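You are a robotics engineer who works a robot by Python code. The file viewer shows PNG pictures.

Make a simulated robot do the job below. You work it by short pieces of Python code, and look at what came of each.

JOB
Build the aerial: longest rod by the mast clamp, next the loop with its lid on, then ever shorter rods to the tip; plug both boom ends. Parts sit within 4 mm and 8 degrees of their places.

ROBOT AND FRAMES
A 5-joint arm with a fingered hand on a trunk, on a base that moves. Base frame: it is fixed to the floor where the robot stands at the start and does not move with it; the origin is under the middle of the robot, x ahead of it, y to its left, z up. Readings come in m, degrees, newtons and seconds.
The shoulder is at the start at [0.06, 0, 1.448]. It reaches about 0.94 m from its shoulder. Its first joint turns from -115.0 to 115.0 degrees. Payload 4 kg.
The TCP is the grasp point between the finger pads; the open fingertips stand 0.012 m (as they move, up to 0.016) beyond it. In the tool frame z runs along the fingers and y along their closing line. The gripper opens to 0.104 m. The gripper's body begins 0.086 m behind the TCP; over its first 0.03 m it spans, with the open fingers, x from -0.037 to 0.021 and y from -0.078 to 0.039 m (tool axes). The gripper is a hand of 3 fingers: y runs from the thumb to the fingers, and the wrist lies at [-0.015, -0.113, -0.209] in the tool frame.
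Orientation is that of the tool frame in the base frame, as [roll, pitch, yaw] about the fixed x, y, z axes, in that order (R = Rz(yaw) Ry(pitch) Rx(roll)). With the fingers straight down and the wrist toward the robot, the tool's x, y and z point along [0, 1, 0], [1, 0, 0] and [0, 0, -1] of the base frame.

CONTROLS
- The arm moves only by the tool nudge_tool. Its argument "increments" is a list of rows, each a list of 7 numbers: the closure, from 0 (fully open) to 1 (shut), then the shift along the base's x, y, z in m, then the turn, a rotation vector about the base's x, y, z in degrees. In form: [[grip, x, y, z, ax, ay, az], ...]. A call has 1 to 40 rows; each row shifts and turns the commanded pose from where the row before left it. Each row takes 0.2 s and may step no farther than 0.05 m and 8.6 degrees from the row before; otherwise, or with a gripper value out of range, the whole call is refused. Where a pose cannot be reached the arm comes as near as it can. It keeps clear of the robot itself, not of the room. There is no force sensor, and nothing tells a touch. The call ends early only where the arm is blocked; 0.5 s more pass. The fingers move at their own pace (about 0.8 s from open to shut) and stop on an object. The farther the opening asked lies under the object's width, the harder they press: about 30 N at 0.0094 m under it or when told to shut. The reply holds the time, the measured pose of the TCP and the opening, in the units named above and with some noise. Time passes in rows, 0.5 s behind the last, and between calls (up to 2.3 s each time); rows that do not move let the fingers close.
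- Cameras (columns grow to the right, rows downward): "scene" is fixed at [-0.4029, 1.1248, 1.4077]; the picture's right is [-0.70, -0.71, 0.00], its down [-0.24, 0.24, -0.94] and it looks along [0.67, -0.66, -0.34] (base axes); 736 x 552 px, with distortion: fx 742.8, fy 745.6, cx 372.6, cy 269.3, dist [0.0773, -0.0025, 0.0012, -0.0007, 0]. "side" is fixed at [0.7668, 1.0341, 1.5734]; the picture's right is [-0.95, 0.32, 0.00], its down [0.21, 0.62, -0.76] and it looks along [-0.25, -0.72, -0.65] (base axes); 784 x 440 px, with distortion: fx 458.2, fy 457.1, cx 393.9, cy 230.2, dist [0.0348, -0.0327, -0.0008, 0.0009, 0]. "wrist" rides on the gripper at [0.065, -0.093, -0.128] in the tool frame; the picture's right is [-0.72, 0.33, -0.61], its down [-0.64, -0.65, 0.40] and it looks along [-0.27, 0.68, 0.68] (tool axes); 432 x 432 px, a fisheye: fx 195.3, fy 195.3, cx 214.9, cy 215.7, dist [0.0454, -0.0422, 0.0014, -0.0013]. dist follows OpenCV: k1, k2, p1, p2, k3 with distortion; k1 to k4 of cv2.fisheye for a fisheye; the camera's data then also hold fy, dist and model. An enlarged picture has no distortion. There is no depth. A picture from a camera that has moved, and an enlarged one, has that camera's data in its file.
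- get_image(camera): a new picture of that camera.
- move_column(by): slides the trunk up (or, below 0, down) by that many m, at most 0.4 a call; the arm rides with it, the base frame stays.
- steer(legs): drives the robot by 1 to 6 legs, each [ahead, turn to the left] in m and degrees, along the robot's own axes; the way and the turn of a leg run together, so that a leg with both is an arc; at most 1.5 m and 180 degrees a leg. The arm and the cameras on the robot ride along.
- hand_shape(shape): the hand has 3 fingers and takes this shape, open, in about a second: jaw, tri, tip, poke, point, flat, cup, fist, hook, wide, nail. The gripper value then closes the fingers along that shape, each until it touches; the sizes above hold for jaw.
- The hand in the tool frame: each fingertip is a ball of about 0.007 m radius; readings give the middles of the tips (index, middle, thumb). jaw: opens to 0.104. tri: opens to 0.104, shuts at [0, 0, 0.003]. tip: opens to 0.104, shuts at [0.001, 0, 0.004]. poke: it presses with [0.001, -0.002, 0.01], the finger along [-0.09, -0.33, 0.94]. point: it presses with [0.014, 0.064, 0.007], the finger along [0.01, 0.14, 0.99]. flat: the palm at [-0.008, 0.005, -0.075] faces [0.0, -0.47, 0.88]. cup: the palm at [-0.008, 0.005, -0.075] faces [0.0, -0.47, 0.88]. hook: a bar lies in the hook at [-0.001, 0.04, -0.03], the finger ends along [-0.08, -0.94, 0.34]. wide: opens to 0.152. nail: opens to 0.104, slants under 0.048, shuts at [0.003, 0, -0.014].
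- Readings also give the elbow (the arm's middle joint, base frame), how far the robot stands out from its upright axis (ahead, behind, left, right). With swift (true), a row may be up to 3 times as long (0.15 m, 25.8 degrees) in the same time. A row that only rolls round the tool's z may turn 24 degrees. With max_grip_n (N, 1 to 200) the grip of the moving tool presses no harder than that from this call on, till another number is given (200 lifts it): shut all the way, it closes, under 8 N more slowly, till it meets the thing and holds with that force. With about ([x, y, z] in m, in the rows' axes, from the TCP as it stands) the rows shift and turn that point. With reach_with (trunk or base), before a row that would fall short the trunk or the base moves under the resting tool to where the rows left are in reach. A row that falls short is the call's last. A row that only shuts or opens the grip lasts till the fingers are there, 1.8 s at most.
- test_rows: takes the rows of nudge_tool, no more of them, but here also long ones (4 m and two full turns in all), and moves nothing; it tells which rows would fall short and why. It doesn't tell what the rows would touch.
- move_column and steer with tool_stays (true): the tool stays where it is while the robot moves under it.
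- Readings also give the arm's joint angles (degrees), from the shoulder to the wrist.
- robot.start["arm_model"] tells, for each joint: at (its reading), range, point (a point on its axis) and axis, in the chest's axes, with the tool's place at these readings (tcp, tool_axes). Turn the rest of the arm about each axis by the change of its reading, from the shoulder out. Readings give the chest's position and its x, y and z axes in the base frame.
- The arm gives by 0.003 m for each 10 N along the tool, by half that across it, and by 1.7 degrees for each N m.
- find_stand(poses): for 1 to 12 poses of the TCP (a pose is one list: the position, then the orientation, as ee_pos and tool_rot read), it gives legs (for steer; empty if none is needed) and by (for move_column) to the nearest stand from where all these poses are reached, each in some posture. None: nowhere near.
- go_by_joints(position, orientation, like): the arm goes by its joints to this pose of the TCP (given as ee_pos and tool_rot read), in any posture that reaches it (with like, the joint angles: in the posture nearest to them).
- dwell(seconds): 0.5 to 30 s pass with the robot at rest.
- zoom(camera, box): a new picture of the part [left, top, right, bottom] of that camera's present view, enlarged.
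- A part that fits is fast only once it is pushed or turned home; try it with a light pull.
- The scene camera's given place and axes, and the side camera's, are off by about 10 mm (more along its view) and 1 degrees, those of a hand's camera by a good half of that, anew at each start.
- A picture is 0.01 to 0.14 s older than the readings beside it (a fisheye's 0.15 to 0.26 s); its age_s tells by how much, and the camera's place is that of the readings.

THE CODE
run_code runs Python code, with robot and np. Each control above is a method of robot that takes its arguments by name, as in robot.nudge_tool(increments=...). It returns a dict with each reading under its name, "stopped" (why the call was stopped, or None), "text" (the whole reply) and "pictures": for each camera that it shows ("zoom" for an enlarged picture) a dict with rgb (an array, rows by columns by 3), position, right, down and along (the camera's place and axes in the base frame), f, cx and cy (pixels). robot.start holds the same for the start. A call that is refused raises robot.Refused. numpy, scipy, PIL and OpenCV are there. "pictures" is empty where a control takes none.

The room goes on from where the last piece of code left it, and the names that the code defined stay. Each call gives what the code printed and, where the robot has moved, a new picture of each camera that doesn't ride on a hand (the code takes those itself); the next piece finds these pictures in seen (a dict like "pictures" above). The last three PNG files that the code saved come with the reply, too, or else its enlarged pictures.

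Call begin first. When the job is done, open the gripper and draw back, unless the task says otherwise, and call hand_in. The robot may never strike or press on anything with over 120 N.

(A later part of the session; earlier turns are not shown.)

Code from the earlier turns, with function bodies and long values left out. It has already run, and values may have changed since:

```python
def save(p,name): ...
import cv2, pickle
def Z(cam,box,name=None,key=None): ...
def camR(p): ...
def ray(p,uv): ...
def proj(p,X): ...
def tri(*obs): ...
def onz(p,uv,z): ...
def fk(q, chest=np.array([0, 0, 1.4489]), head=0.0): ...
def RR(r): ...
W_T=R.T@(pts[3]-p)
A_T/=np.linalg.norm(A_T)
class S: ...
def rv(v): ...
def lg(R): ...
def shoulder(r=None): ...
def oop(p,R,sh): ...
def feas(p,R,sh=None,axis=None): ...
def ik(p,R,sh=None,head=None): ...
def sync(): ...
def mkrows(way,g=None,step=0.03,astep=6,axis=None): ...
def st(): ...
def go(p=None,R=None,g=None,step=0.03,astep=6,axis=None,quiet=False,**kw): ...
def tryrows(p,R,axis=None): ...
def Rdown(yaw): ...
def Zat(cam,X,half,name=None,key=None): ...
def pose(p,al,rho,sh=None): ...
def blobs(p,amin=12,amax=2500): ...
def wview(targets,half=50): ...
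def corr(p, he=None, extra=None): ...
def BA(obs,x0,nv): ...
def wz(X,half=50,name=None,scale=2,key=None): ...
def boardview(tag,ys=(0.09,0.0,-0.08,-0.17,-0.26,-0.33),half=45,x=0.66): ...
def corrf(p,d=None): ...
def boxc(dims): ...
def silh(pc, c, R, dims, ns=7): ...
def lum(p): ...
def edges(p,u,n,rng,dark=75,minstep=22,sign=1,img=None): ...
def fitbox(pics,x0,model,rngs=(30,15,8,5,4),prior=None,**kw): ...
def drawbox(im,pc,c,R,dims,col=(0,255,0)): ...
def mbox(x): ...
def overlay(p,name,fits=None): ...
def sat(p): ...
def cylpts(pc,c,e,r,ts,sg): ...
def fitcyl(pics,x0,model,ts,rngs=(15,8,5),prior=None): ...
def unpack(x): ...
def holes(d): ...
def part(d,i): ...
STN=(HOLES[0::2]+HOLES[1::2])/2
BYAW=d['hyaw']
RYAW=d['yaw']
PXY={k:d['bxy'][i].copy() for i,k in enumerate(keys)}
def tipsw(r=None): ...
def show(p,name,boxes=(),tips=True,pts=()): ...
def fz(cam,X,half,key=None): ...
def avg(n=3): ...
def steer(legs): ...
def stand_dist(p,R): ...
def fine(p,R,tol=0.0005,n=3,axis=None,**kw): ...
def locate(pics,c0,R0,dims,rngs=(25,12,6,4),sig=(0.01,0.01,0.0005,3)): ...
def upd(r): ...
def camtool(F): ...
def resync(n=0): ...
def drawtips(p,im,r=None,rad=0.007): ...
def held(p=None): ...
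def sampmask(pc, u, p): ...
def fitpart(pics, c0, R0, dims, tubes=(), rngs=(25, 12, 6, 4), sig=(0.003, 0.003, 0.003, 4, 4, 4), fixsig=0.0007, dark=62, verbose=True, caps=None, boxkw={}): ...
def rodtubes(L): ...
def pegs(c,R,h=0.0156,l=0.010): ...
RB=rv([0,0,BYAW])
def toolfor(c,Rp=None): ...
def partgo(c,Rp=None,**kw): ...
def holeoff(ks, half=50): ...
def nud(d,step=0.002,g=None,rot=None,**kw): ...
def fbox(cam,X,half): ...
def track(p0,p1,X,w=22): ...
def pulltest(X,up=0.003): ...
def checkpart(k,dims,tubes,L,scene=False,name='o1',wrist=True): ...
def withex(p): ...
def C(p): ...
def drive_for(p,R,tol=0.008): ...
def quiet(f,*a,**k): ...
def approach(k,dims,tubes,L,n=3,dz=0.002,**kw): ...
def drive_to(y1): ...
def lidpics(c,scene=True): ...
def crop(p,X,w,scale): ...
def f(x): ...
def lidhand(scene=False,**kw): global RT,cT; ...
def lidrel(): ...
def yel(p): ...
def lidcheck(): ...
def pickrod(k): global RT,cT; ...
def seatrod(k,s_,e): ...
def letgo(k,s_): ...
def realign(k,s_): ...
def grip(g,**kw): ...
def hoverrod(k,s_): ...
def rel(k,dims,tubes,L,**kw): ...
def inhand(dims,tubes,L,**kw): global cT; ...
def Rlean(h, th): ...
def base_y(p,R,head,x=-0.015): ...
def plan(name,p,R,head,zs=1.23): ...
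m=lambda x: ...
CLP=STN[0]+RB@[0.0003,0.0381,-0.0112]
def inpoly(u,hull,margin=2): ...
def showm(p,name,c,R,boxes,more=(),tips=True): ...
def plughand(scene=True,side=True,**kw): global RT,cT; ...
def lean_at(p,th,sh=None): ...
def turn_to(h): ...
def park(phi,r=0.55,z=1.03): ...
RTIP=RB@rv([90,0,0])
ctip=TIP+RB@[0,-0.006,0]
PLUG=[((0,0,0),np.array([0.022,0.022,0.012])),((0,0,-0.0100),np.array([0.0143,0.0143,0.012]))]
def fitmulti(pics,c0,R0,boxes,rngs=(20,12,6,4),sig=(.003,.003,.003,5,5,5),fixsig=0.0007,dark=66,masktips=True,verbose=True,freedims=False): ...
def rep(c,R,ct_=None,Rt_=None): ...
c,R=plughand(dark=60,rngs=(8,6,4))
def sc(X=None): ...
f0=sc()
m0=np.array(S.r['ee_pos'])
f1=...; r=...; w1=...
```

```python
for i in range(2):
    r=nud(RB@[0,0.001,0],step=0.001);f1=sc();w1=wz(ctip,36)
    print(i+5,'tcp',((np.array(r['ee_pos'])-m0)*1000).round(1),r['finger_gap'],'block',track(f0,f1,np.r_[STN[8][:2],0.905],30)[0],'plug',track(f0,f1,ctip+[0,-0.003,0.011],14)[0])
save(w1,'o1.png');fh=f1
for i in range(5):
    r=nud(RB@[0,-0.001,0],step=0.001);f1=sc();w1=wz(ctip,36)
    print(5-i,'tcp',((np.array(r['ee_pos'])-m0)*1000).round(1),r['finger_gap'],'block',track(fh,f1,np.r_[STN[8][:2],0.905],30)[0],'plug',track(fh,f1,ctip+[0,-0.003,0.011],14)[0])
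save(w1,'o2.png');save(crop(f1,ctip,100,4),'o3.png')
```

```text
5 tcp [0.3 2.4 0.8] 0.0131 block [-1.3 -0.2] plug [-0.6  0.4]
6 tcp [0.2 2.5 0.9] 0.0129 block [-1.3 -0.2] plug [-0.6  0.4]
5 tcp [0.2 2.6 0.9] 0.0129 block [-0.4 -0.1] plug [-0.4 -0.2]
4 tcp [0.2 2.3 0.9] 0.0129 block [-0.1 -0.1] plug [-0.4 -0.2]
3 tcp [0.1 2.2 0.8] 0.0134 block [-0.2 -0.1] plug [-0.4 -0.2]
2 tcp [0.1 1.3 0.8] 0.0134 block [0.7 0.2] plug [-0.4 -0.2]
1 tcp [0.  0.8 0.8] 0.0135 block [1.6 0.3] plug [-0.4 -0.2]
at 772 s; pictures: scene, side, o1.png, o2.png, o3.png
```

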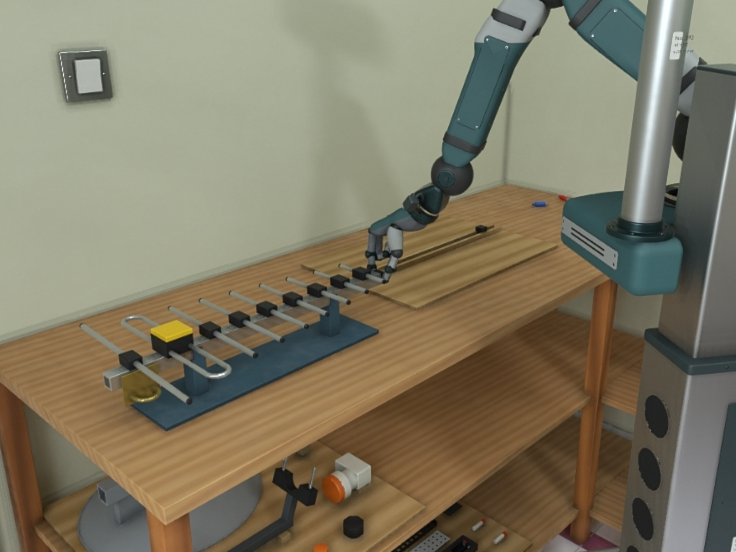

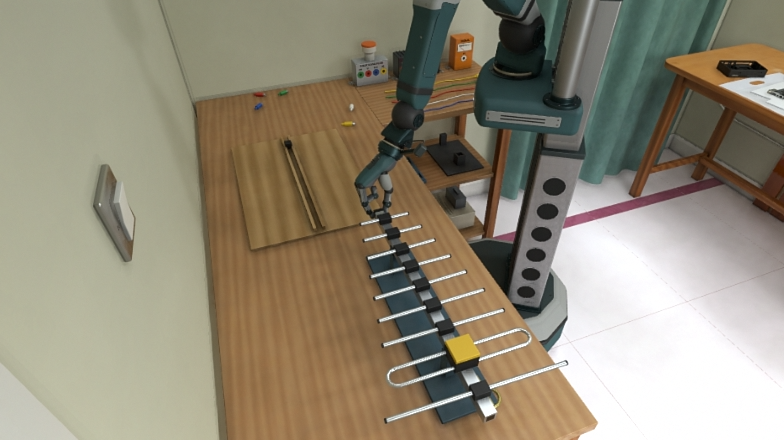

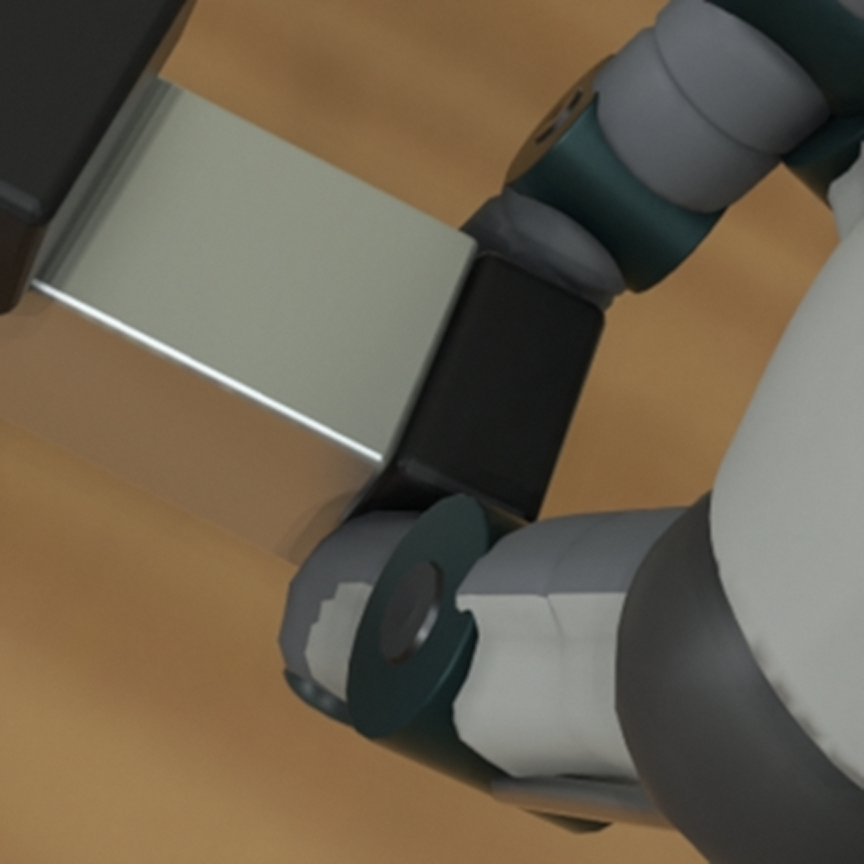

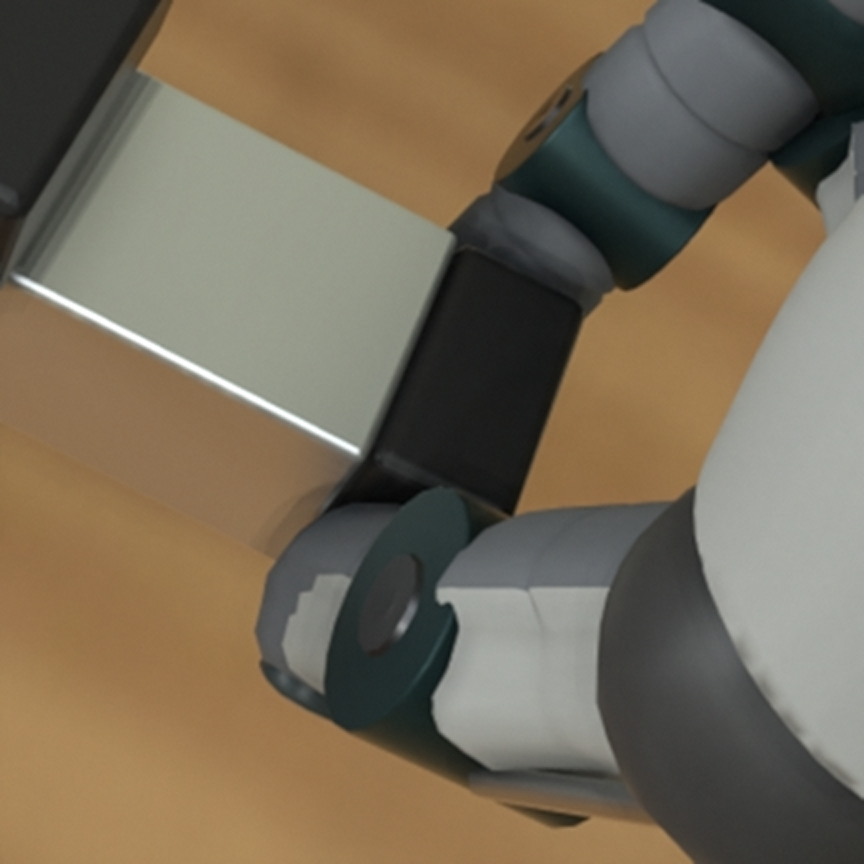

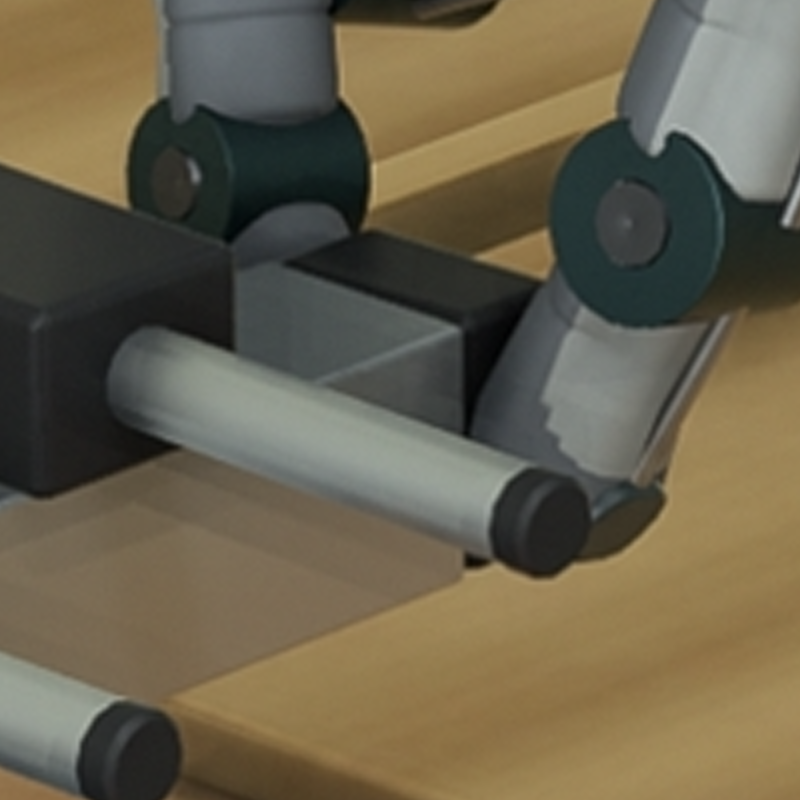

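```python
for i in range(3):
    r=nud(RB@[0,-0.001,0],step=0.001);f1=sc();w1=wz(ctip,36)
    print(-i,'tcp',((np.array(r['ee_pos'])-m0)*1000).round(1),r['finger_gap'],'plug',track(fh,f1,ctip+[0,-0.003,0.011],14)[0])
save(w1,'o2.png');save(crop(f1,ctip,100,4),'o3.png')
```

```text
0 tcp [0.9 0.5 1.2] 0.0137 plug [0.4 0.2]
-1 tcp [0.8 0.1 1.1] 0.0137 plug [0.6 0.2]
-2 tcp [ 0.1  1.  -0.4] 0.0138 plug [1.6 0.4]
at 774 s; pictures: scene, side, o2.png, o3.png
```

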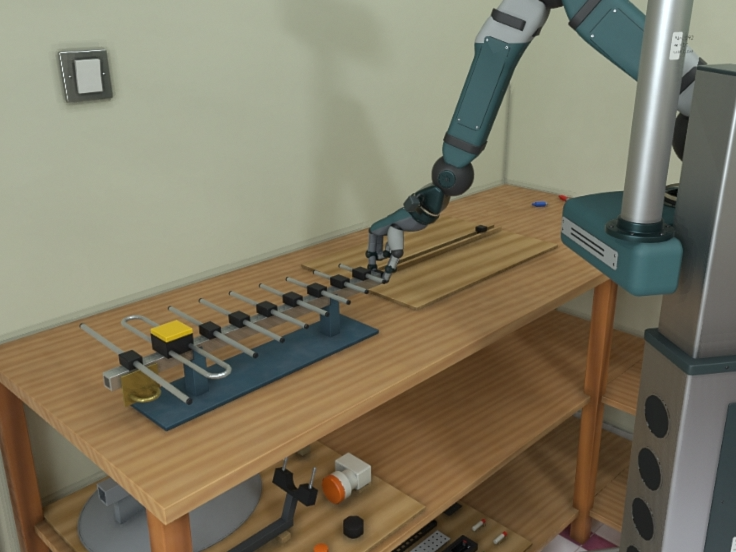

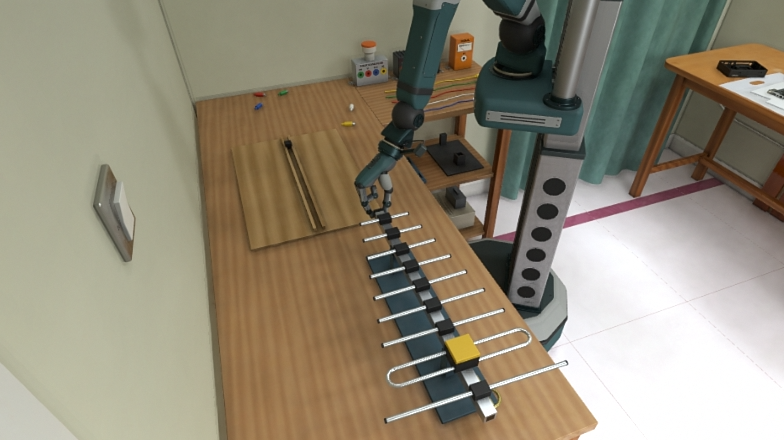

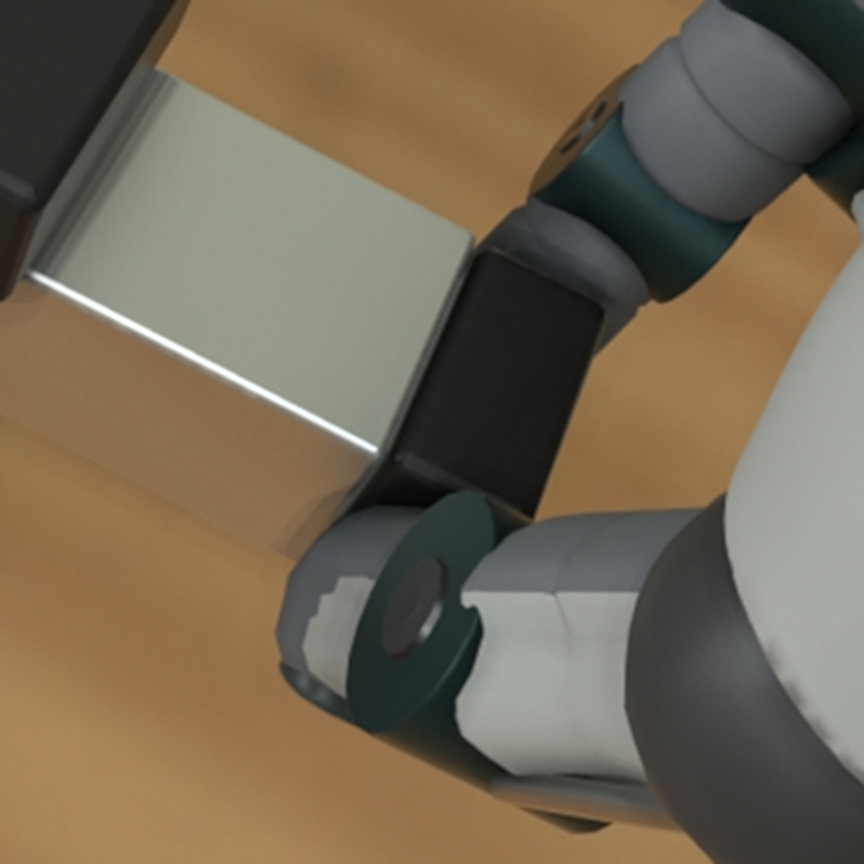

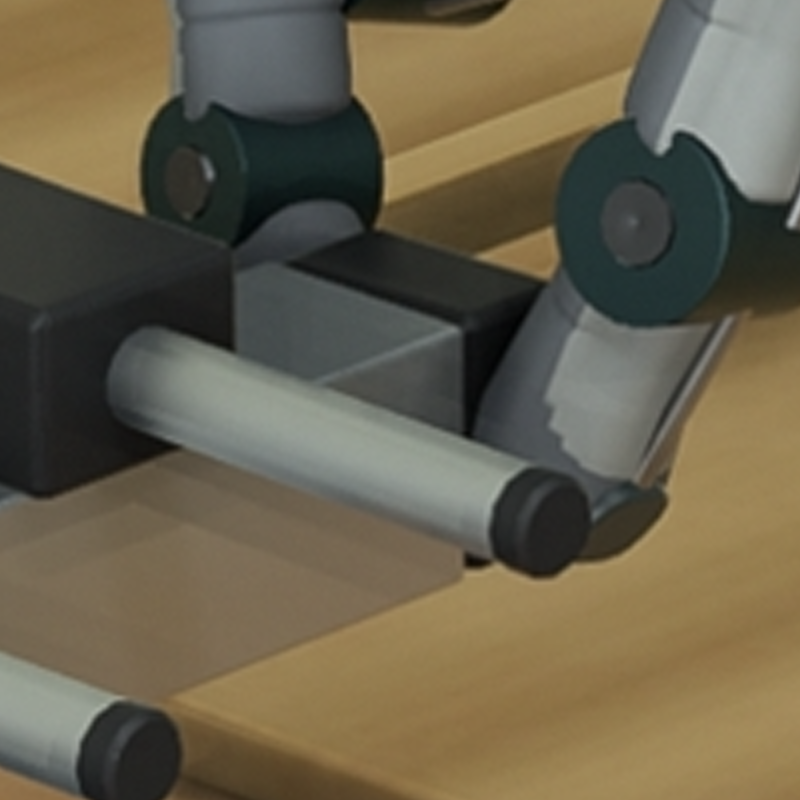

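```python
r=nud(RB@[0,0.008,0],step=0.001);f1=sc();print(((np.array(r['ee_pos'])-m0)*1000).round(1),track(fh,f1,ctip+[0,-0.003,0.011],14)[0])
r=nud(RB@[0,-0.004,0],step=0.001);f1=sc();print(((np.array(r['ee_pos'])-m0)*1000).round(1),track(fh,f1,ctip+[0,-0.003,0.011],14)[0])
grip(0.62);resync();print(S.r['finger_gap'],S.r['fingertips'])
nud(RB@[0,-0.02,0.002],step=0.004)
nud([0,-0.01,0.03],step=0.01);resync()
ps=[wz(ctip,40),fz('scene',ctip,62),fz('side',ctip,66)]
showm(ps[0],'o1',ctip,RTIP,PLUG[:1]);save(crop(ps[1],ctip,100,4),'o2.png');save(crop(ps[2],ctip,100,4),'o3.png')
```

```text
[-0.9  1.5 -0.1] [0.6 0.2]
[-1.3  1.1  0.3] [-0.3 -0.2]
0.0399 [[-0.0004, 0.028, 0.0045], [-0.0094, -0.0042, -0.0486], [-0.0001, -0.0281, 0.0024]]
at 782 s; pictures: scene, side, o1.png, o2.png, o3.png
```

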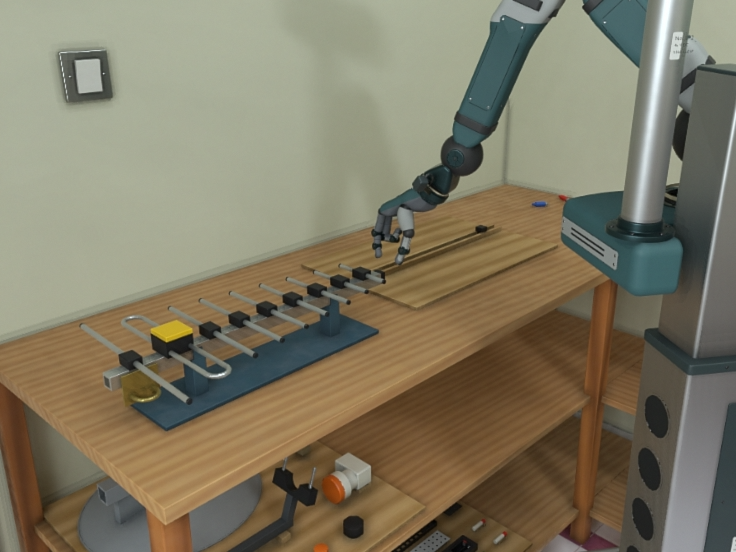

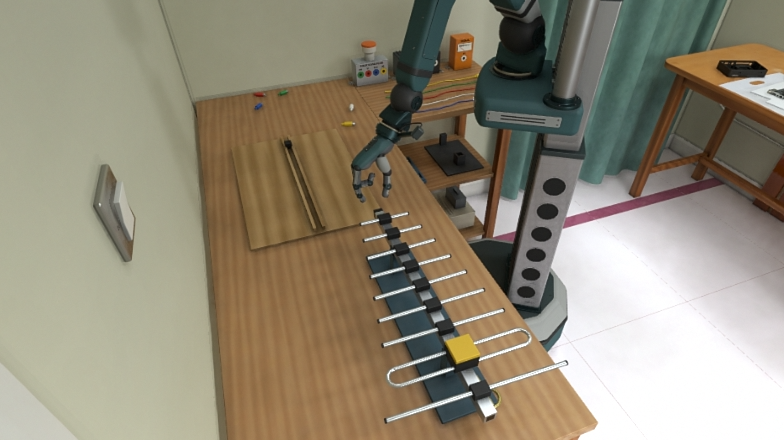

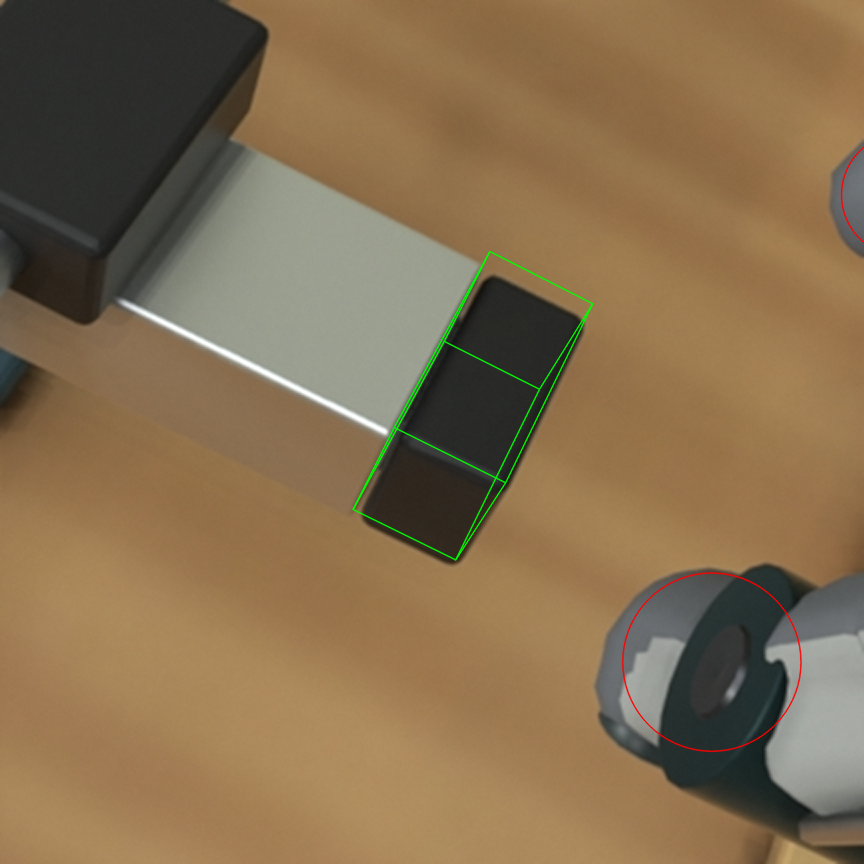

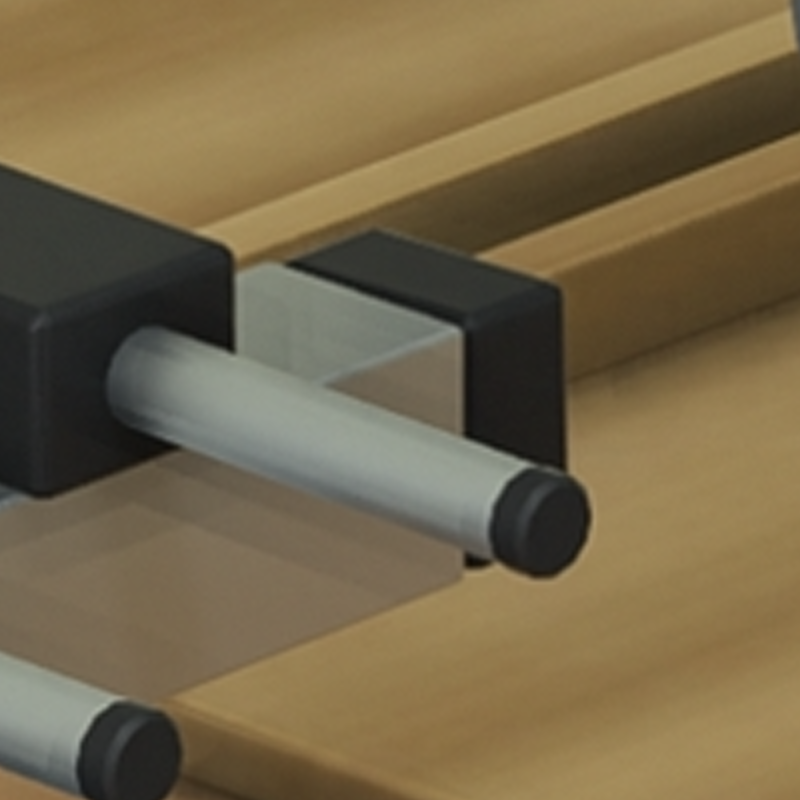

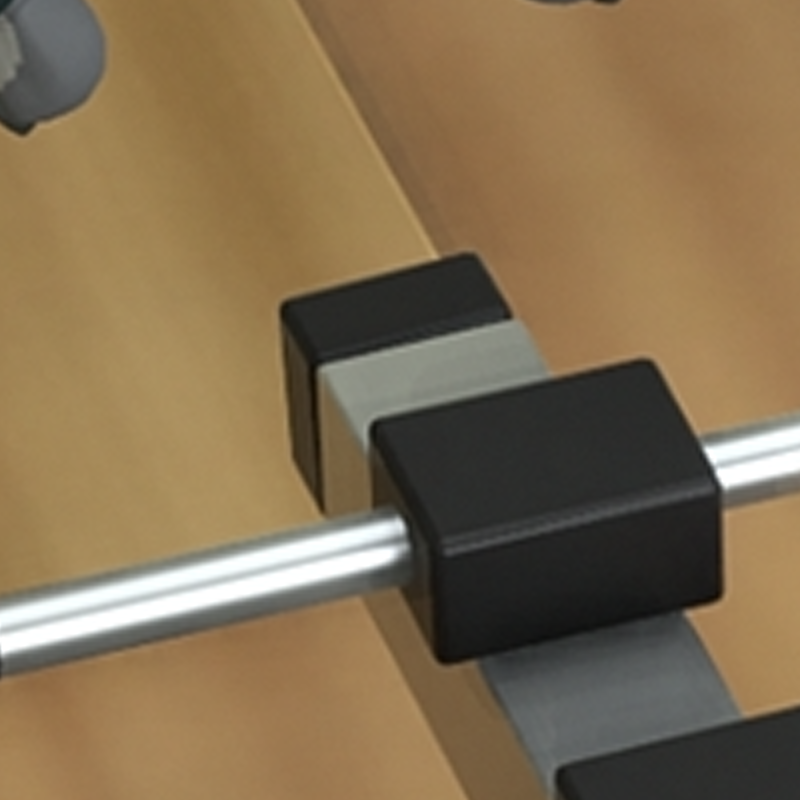

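```python
nud([0,-0.03,0.06],step=0.02);resync()
print(RYAW,PXY,W_T,A_T)
pp=np.r_[PXY['p0'],0.828]
for th in (45,50,55,60):
    R=Rlean(RYAW-90,th);print(th,R.round(2).tolist(),'stub in tool',(R.T@[0,0,-1]).round(2),'wrist',(pp+R@W_T).round(3),'cam',(pp+R@[0.065,-0.093,-0.128]).round(3),base_y(pp,R,-20))
    R2=Rlean(BYAW,-(90-th));cc=CLP+RB@[0,0.006,0];print('   ins',R2.round(2).tolist(),'stub in tool',(R2.T@-RB[:,1]).round(2),'wrist',(cc+R2@W_T).round(3),'cam',(cc+R2@[0.065,-0.093,-0.128]).round(3),base_y(cc,R2,-89,-0.03))
```

```text
0.9687356888447594 {0: array([0.6607, 0.1032]), 1: array([0.6613, 0.0612]), 2: array([0.662 , 0.0193]), 3: array([ 0.6627, -0.0228]), 4: array([ 0.6634, -0.0647]), 5: array([ 0.6641, -0.1067]), 6: array([ 0.6648, -0.1486]), 7: array([ 0.6667, -0.2608]), 'loop': array([ 0.6666, -0.2048]), 'p0': array([ 0.6676, -0.3086]), 'p1': array([ 0.6683, -0.3527])} [-0.0151 -0.1135 -0.2093] [0.     0.6018 0.7986]
45 [[0.71, 0.02, 0.71], [0.01, -1.0, 0.01], [0.71, 0.0, -0.71]] stub in tool [-0.71  0.    0.71] wrist [ 0.507 -0.198  0.965] cam [ 0.621 -0.216  0.964] (np.float64(0.30236663861092045), array([0.0414, 0.2818]))
   ins [[-0.01, 1.0, 0.01], [0.71, 0.02, -0.71], [-0.71, 0.0, -0.71]] stub in tool [-0.71  0.    0.71] wrist [0.398 0.884 1.04 ] cam [0.419 0.884 0.925] (np.float64(1.3307852726739189), array([-0.029 ,  1.2708]))
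50 [[0.64, 0.02, 0.77], [0.01, -1.0, 0.01], [0.77, 0.0, -0.64]] stub in tool [-0.77  0.    0.64] wrist [ 0.496 -0.198  0.951] cam [ 0.61  -0.217  0.96 ] (np.float64(0.25447417695006735), array([0.0414, 0.234 ]))
   ins [[-0.01, 1.0, 0.01], [0.77, 0.02, -0.64], [-0.64, 0.0, -0.77]] stub in tool [-0.77  0.    0.64] wrist [0.398 0.87  1.051] cam [0.419 0.879 0.937] (np.float64(1.2813315249530561), array([-0.029 ,  1.2213]))
55 [[0.57, 0.02, 0.82], [0.01, -1.0, 0.01], [0.82, 0.0, -0.57]] stub in tool [-0.82  0.    0.57] wrist [ 0.486 -0.198  0.936] cam [ 0.598 -0.217  0.955] (np.float64(0.21728584975275572), array([0.0414, 0.1968]))
   ins [[-0.01, 1.0, 0.01], [0.82, 0.02, -0.57], [-0.57, 0.0, -0.82]] stub in tool [-0.82  0.    0.57] wrist [0.399 0.855 1.061] cam [0.419 0.874 0.948] (np.float64(1.2281018010619897), array([-0.029 ,  1.1681]))
60 [[0.5, 0.02, 0.87], [0.01, -1.0, 0.01], [0.87, 0.0, -0.5]] stub in tool [-0.87  0.    0.5 ] wrist [ 0.477 -0.198  0.92 ] cam [ 0.588 -0.217  0.948] (np.float64(0.1883594516485065), array([0.0414, 0.1678]))
   ins [[-0.02, 1.0, 0.01], [0.87, 0.02, -0.5], [-0.5, 0.0, -0.87]] stub in tool [-0.87  0.    0.5 ] wrist [0.399 0.839 1.07 ] cam [0.419 0.868 0.959] (np.float64(1.1714661132061632), array([-0.029 ,  1.1115]))
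at 784 s; pictures: scene, side
```

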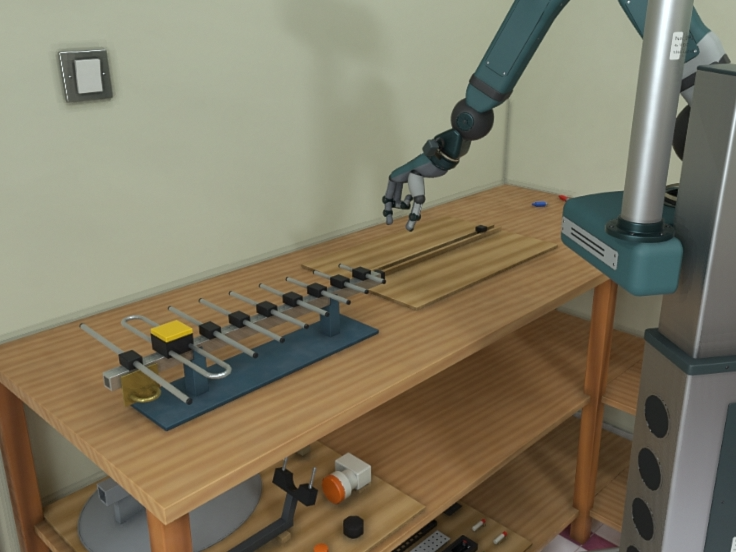

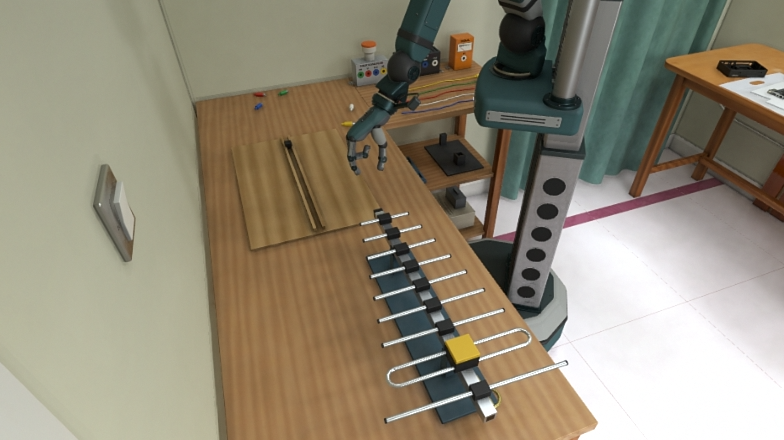

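```python
go(S.p+[0,0,0.06],quiet=True);resync()
park(20);print(S.p,S.r['joint angles'])
turn_to(-89)
save(robot.get_image(camera='wrist')['pictures']['wrist'],'o1.png')
print(S.p,S.r['joint angles'])
```

```text
[0.5621 0.1469 1.0296] [-51.9, 23.5, 0.0, 114.0, 0.0, 5.8, 0.4]
base [-0.0061, -0.0073, -89.4] tcp [ 0.4402 -0.3915  1.0303]
[ 0.4402 -0.3915  1.0303] [-51.9, 23.4, 0.0, 114.1, 0.0, 5.8, 0.4]
at 791 s; pictures: scene, side, o1.png
```

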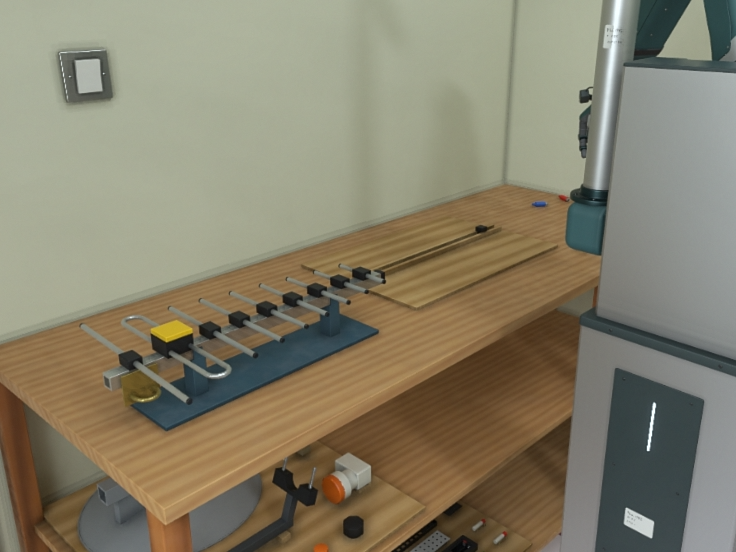

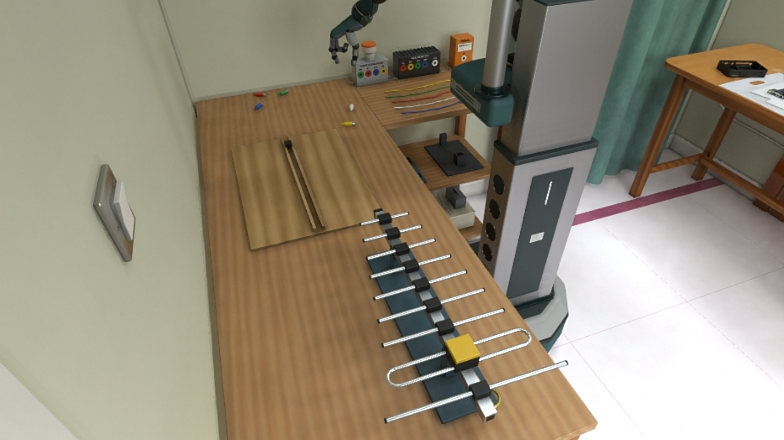

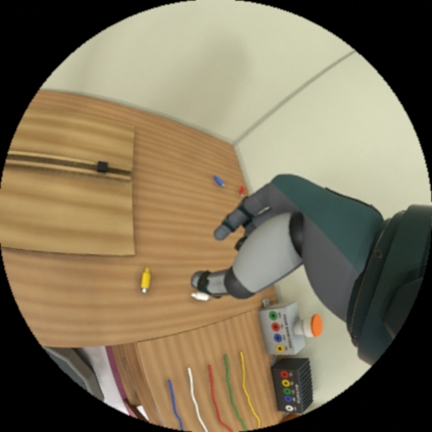

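```python
drive_to(0.215);turn_to(-20)
for phi in (50,70):
    park(phi,z=1.05)
print(S.p,S.r['joint angles'])
p=robot.get_image(camera='wrist')['pictures']['wrist'];p['cam']='wrist'
im=cv2.resize(np.asarray(p['rgb']).astype(np.uint8),None,fx=2,fy=2,interpolation=cv2.INTER_CUBIC)
a=np.radians(np.arange(0,361,15))
for yy in (0.9,1.23):
    u=proj(corr(p),np.c_[-0.03+0.35*np.cos(a),yy+0.35*np.sin(a),0*a]);cv2.polylines(im,[(u*2).astype(np.int32)],False,(255,0,0),1)
from PIL import Image
Image.fromarray(im).save('o1.png')
```

```text
base [-0.018, 0.2152, -87.5] tcp [ 0.4439 -0.1511  1.0294]
base [-0.0127, 0.2149, -20.1] tcp [0.5011 0.4966 1.029 ]
[0.2311 0.7138 1.0501] [-88.6, 21.4, 0.0, 113.3, 0.0, 8.0, 0.4]
at 802 s; pictures: scene, side, o1.png
```

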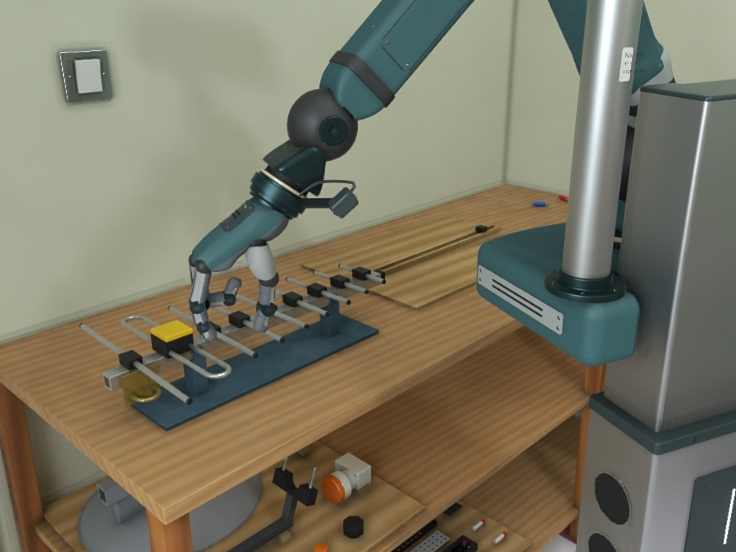

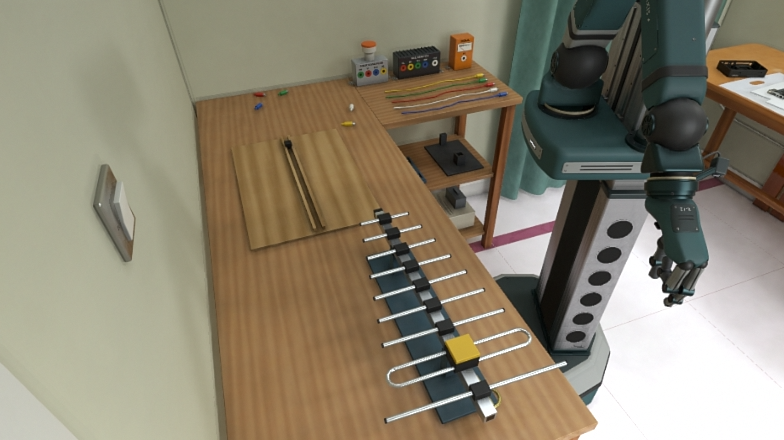

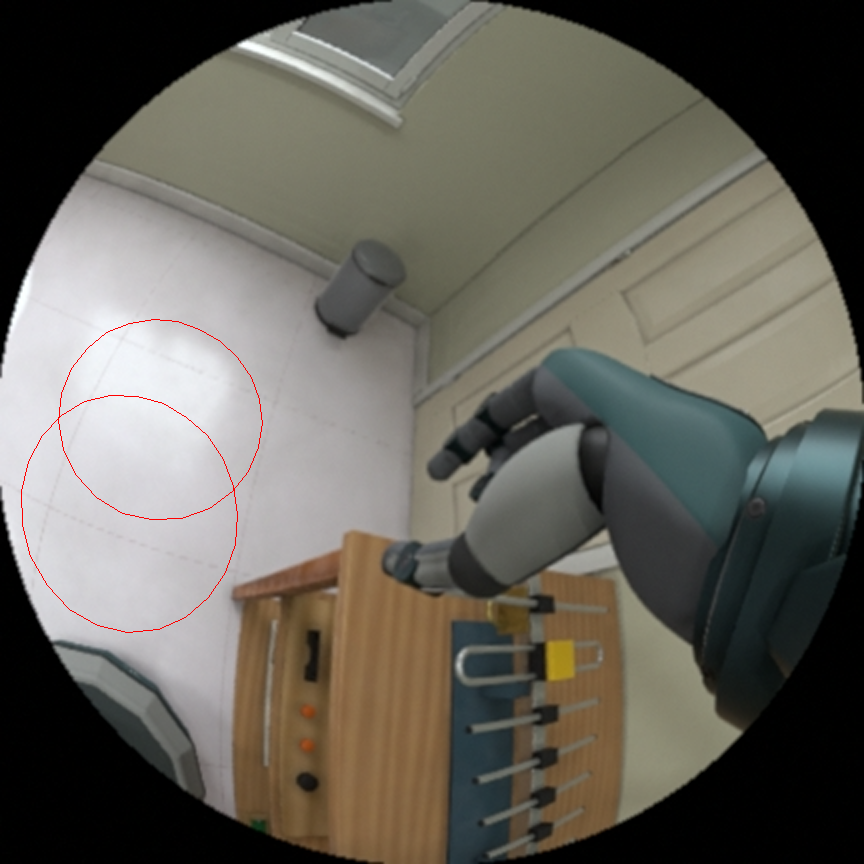

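```python
for phi in (40,10,-20,-38):
    park(phi,z=1.05)
RP=Rlean(RYAW-90,55);pp=np.r_[PXY['p0'],0.828]
hv=pp+[-0.03,0.0,0.09]
print(lg(feas(pp,RP,S.sh)@RP.T),ik(pp,feas(pp,RP,S.sh)),ik(hv,feas(hv,RP,S.sh)))
print(tryrows(hv+[0,0,0.06],RP))
```

```text
[ 0.0036 -0.0032  0.0094] (array([ 21.4,  82.2,  58.9, -23.8,  67.2]), 0.0, 0.641) (array([ 22.9,  65.7,  76.8, -25.3,  66.5]), 0.0, 0.59)
every row is in reach
fingertips at the last pose, as now bent (base frame): [[0.639, -0.336, 0.974], [0.591, -0.305, 0.997], [0.638, -0.281, 0.975]]
at 814 s; pictures: scene, side
```

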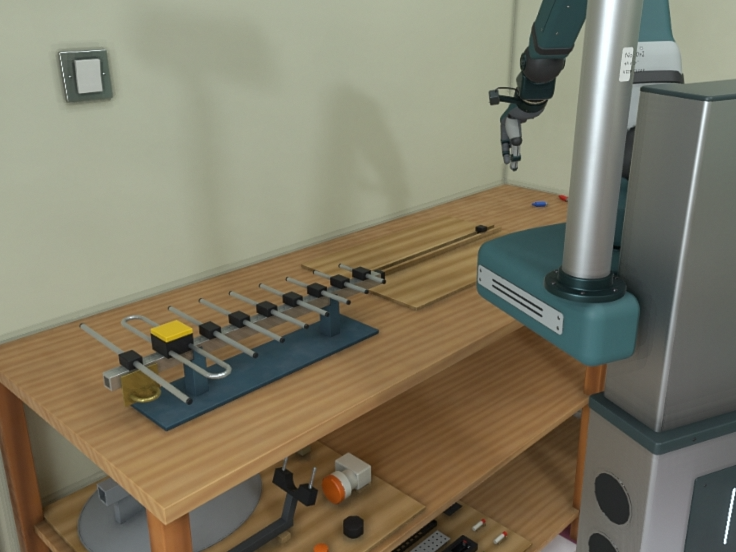

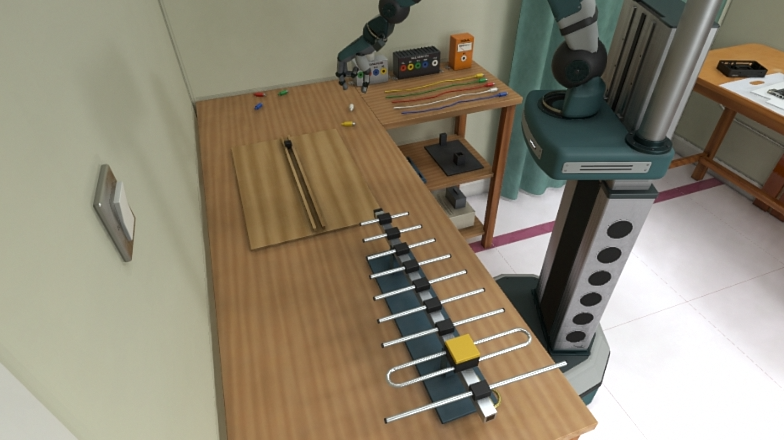

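```python
go(hv+[0,0,0.06],RP);resync()
go(pp+[-0.012,0,0.045],RP,step=0.02);resync()
c0=np.r_[PXY['p0'],0.826];R0=rv([0,0,RYAW])
ps=[wz(c0,40),fz('scene',c0,62),fz('side',c0,66)]
c,R=fitmulti(ps,c0,R0,PLUG[:1],dark=50,sig=(.003,.003,.002,3,3,5))
print(c,lg(R))
showm(ps[0],'o1',c,R,PLUG);showm(crop(ps[1],c,100,4),'o2',c,R,PLUG);showm(crop(ps[2],c,100,4),'o3',c,R,PLUG)
```

```text
t 816.9 pos [0.6383, -0.3095, 0.9778] err mm [ 0.7 -0.9 -0.2] rot err [-0.1  0.2  0.2] gap 0.0399 q [22.9, 58.0, 0.0, 80.5, 0.0, -21.1, 66.2] base [-0.0127, 0.2149, -20.2] chest z 1.1794
t 819.0 pos [0.6543, -0.3056, 0.8728] err mm [-1.3  3.  -0.2] rot err [-0.1 -0.3  0.1] gap 0.0399 q [21.9, 73.7, 0.0, 69.2, 0.0, -25.8, 67.1] base [-0.0127, 0.2149, -20.2] chest z 1.1794
fit d mm [ 0.1 -0.4 -0.1] deg [-1.3 -0.5 -0.1] sd [0.4  0.45 0.68 2.21 1.91 1.57] cams [-0.4 -0.1  0.2 -0.9 -0.4 -0.5] n 38 med 0.17 
[ 0.6677 -0.309   0.8259] [-1.2567 -0.4885  0.9127]
at 819 s; pictures: scene, side, o1.png, o2.png, o3.png
```

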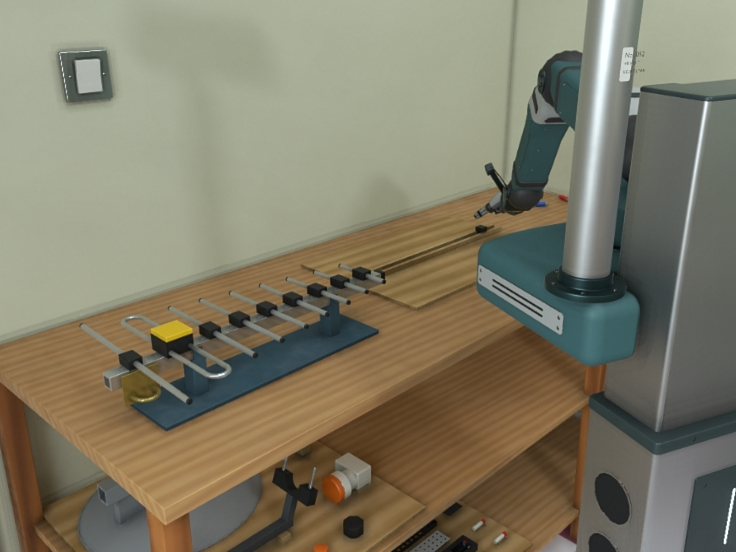

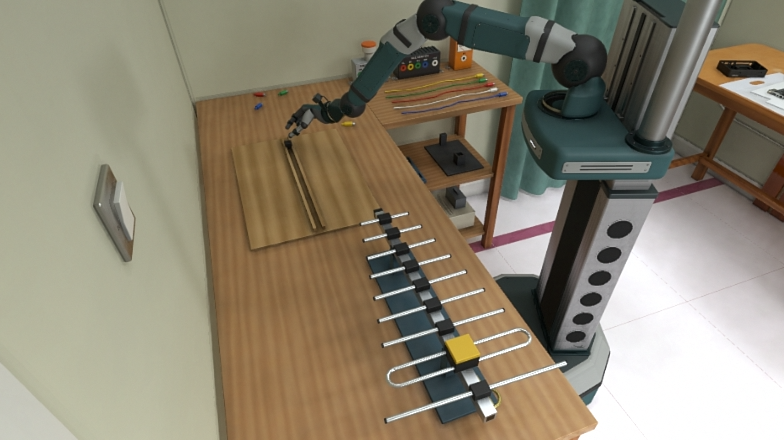

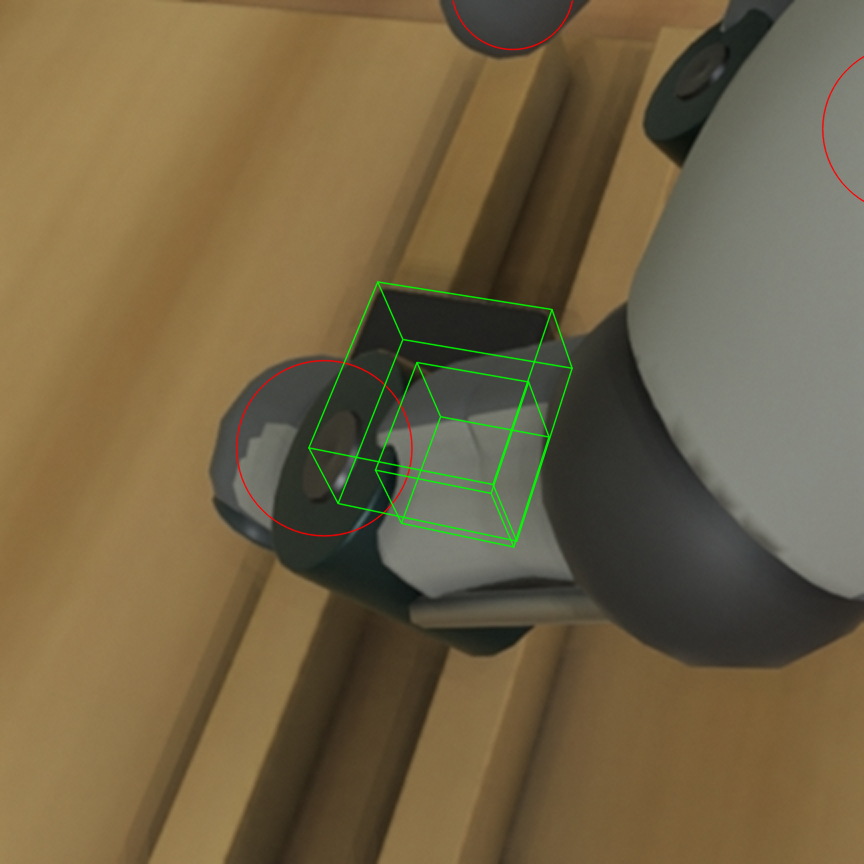

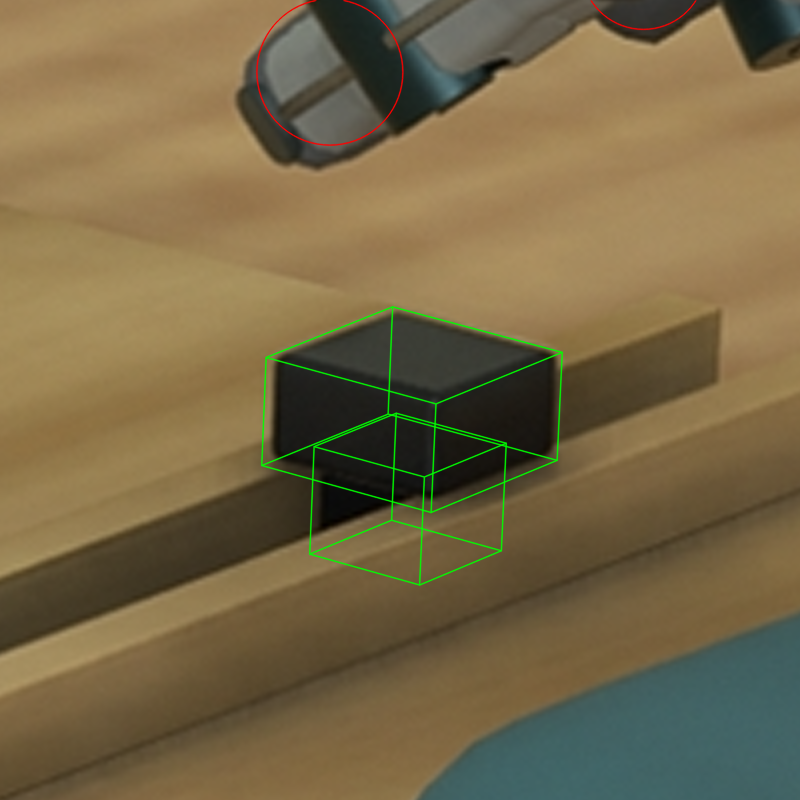

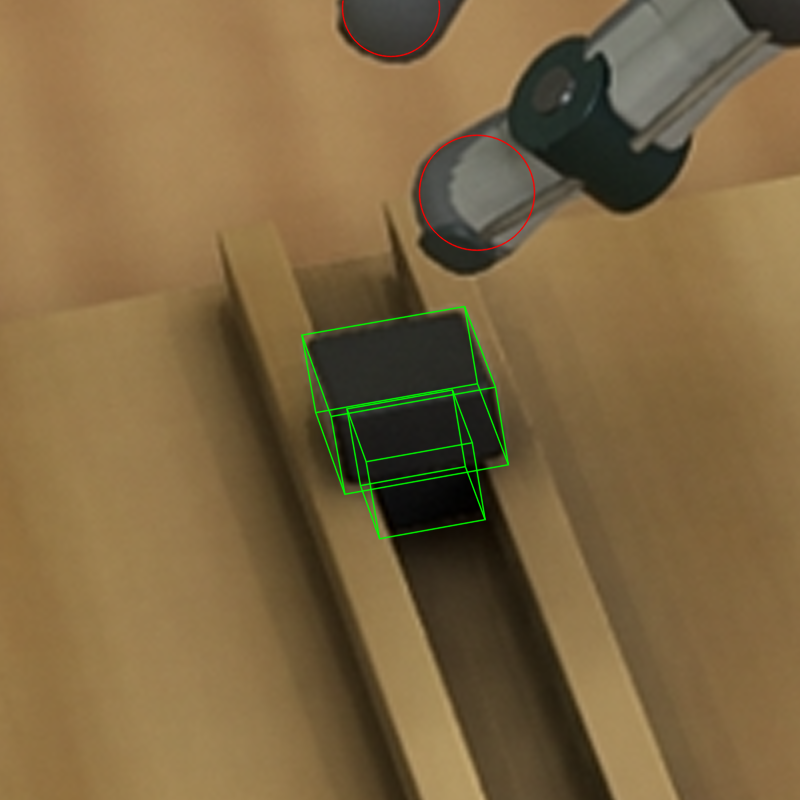

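```python
cp0=np.array([0.6677,-0.309,0.826]);Rp0=rv([0,0,RYAW])
tc=np.r_[cp0[:2],0.8272];pg=tc-RP@[0,-0.002,0.0035]
go(pg+[0,0,0.012],RP,step=0.006);resync();print('tips',tipsw(),'want',tc)
ps=[wz(cp0,40),fz('scene',cp0,62),fz('side',cp0,66)]
showm(ps[0],'o1',cp0,Rp0,PLUG[:1]);showm(crop(ps[1],cp0,100,4),'o2',cp0,Rp0,PLUG[:1]);showm(crop(ps[2],cp0,100,4),'o3',cp0,Rp0,PLUG[:1])
```

```text
t 821.0 pos [0.6665, -0.3124, 0.8409] err mm [ 1.6 -1.4 -0.3] rot err [-0.1 -0.2  0.1] gap 0.0399 q [21.7, 80.3, 0.0, 60.7, 0.0, -23.9, 67.1] base [-0.0127, 0.2149, -20.2] chest z 1.1794
tips [[ 0.6703 -0.3405  0.8382]
 [ 0.6211 -0.3089  0.8611]
 [ 0.6679 -0.2844  0.8395]] want [ 0.6677 -0.309   0.8272]
at 821 s; pictures: scene, side, o1.png, o2.png, o3.png
```

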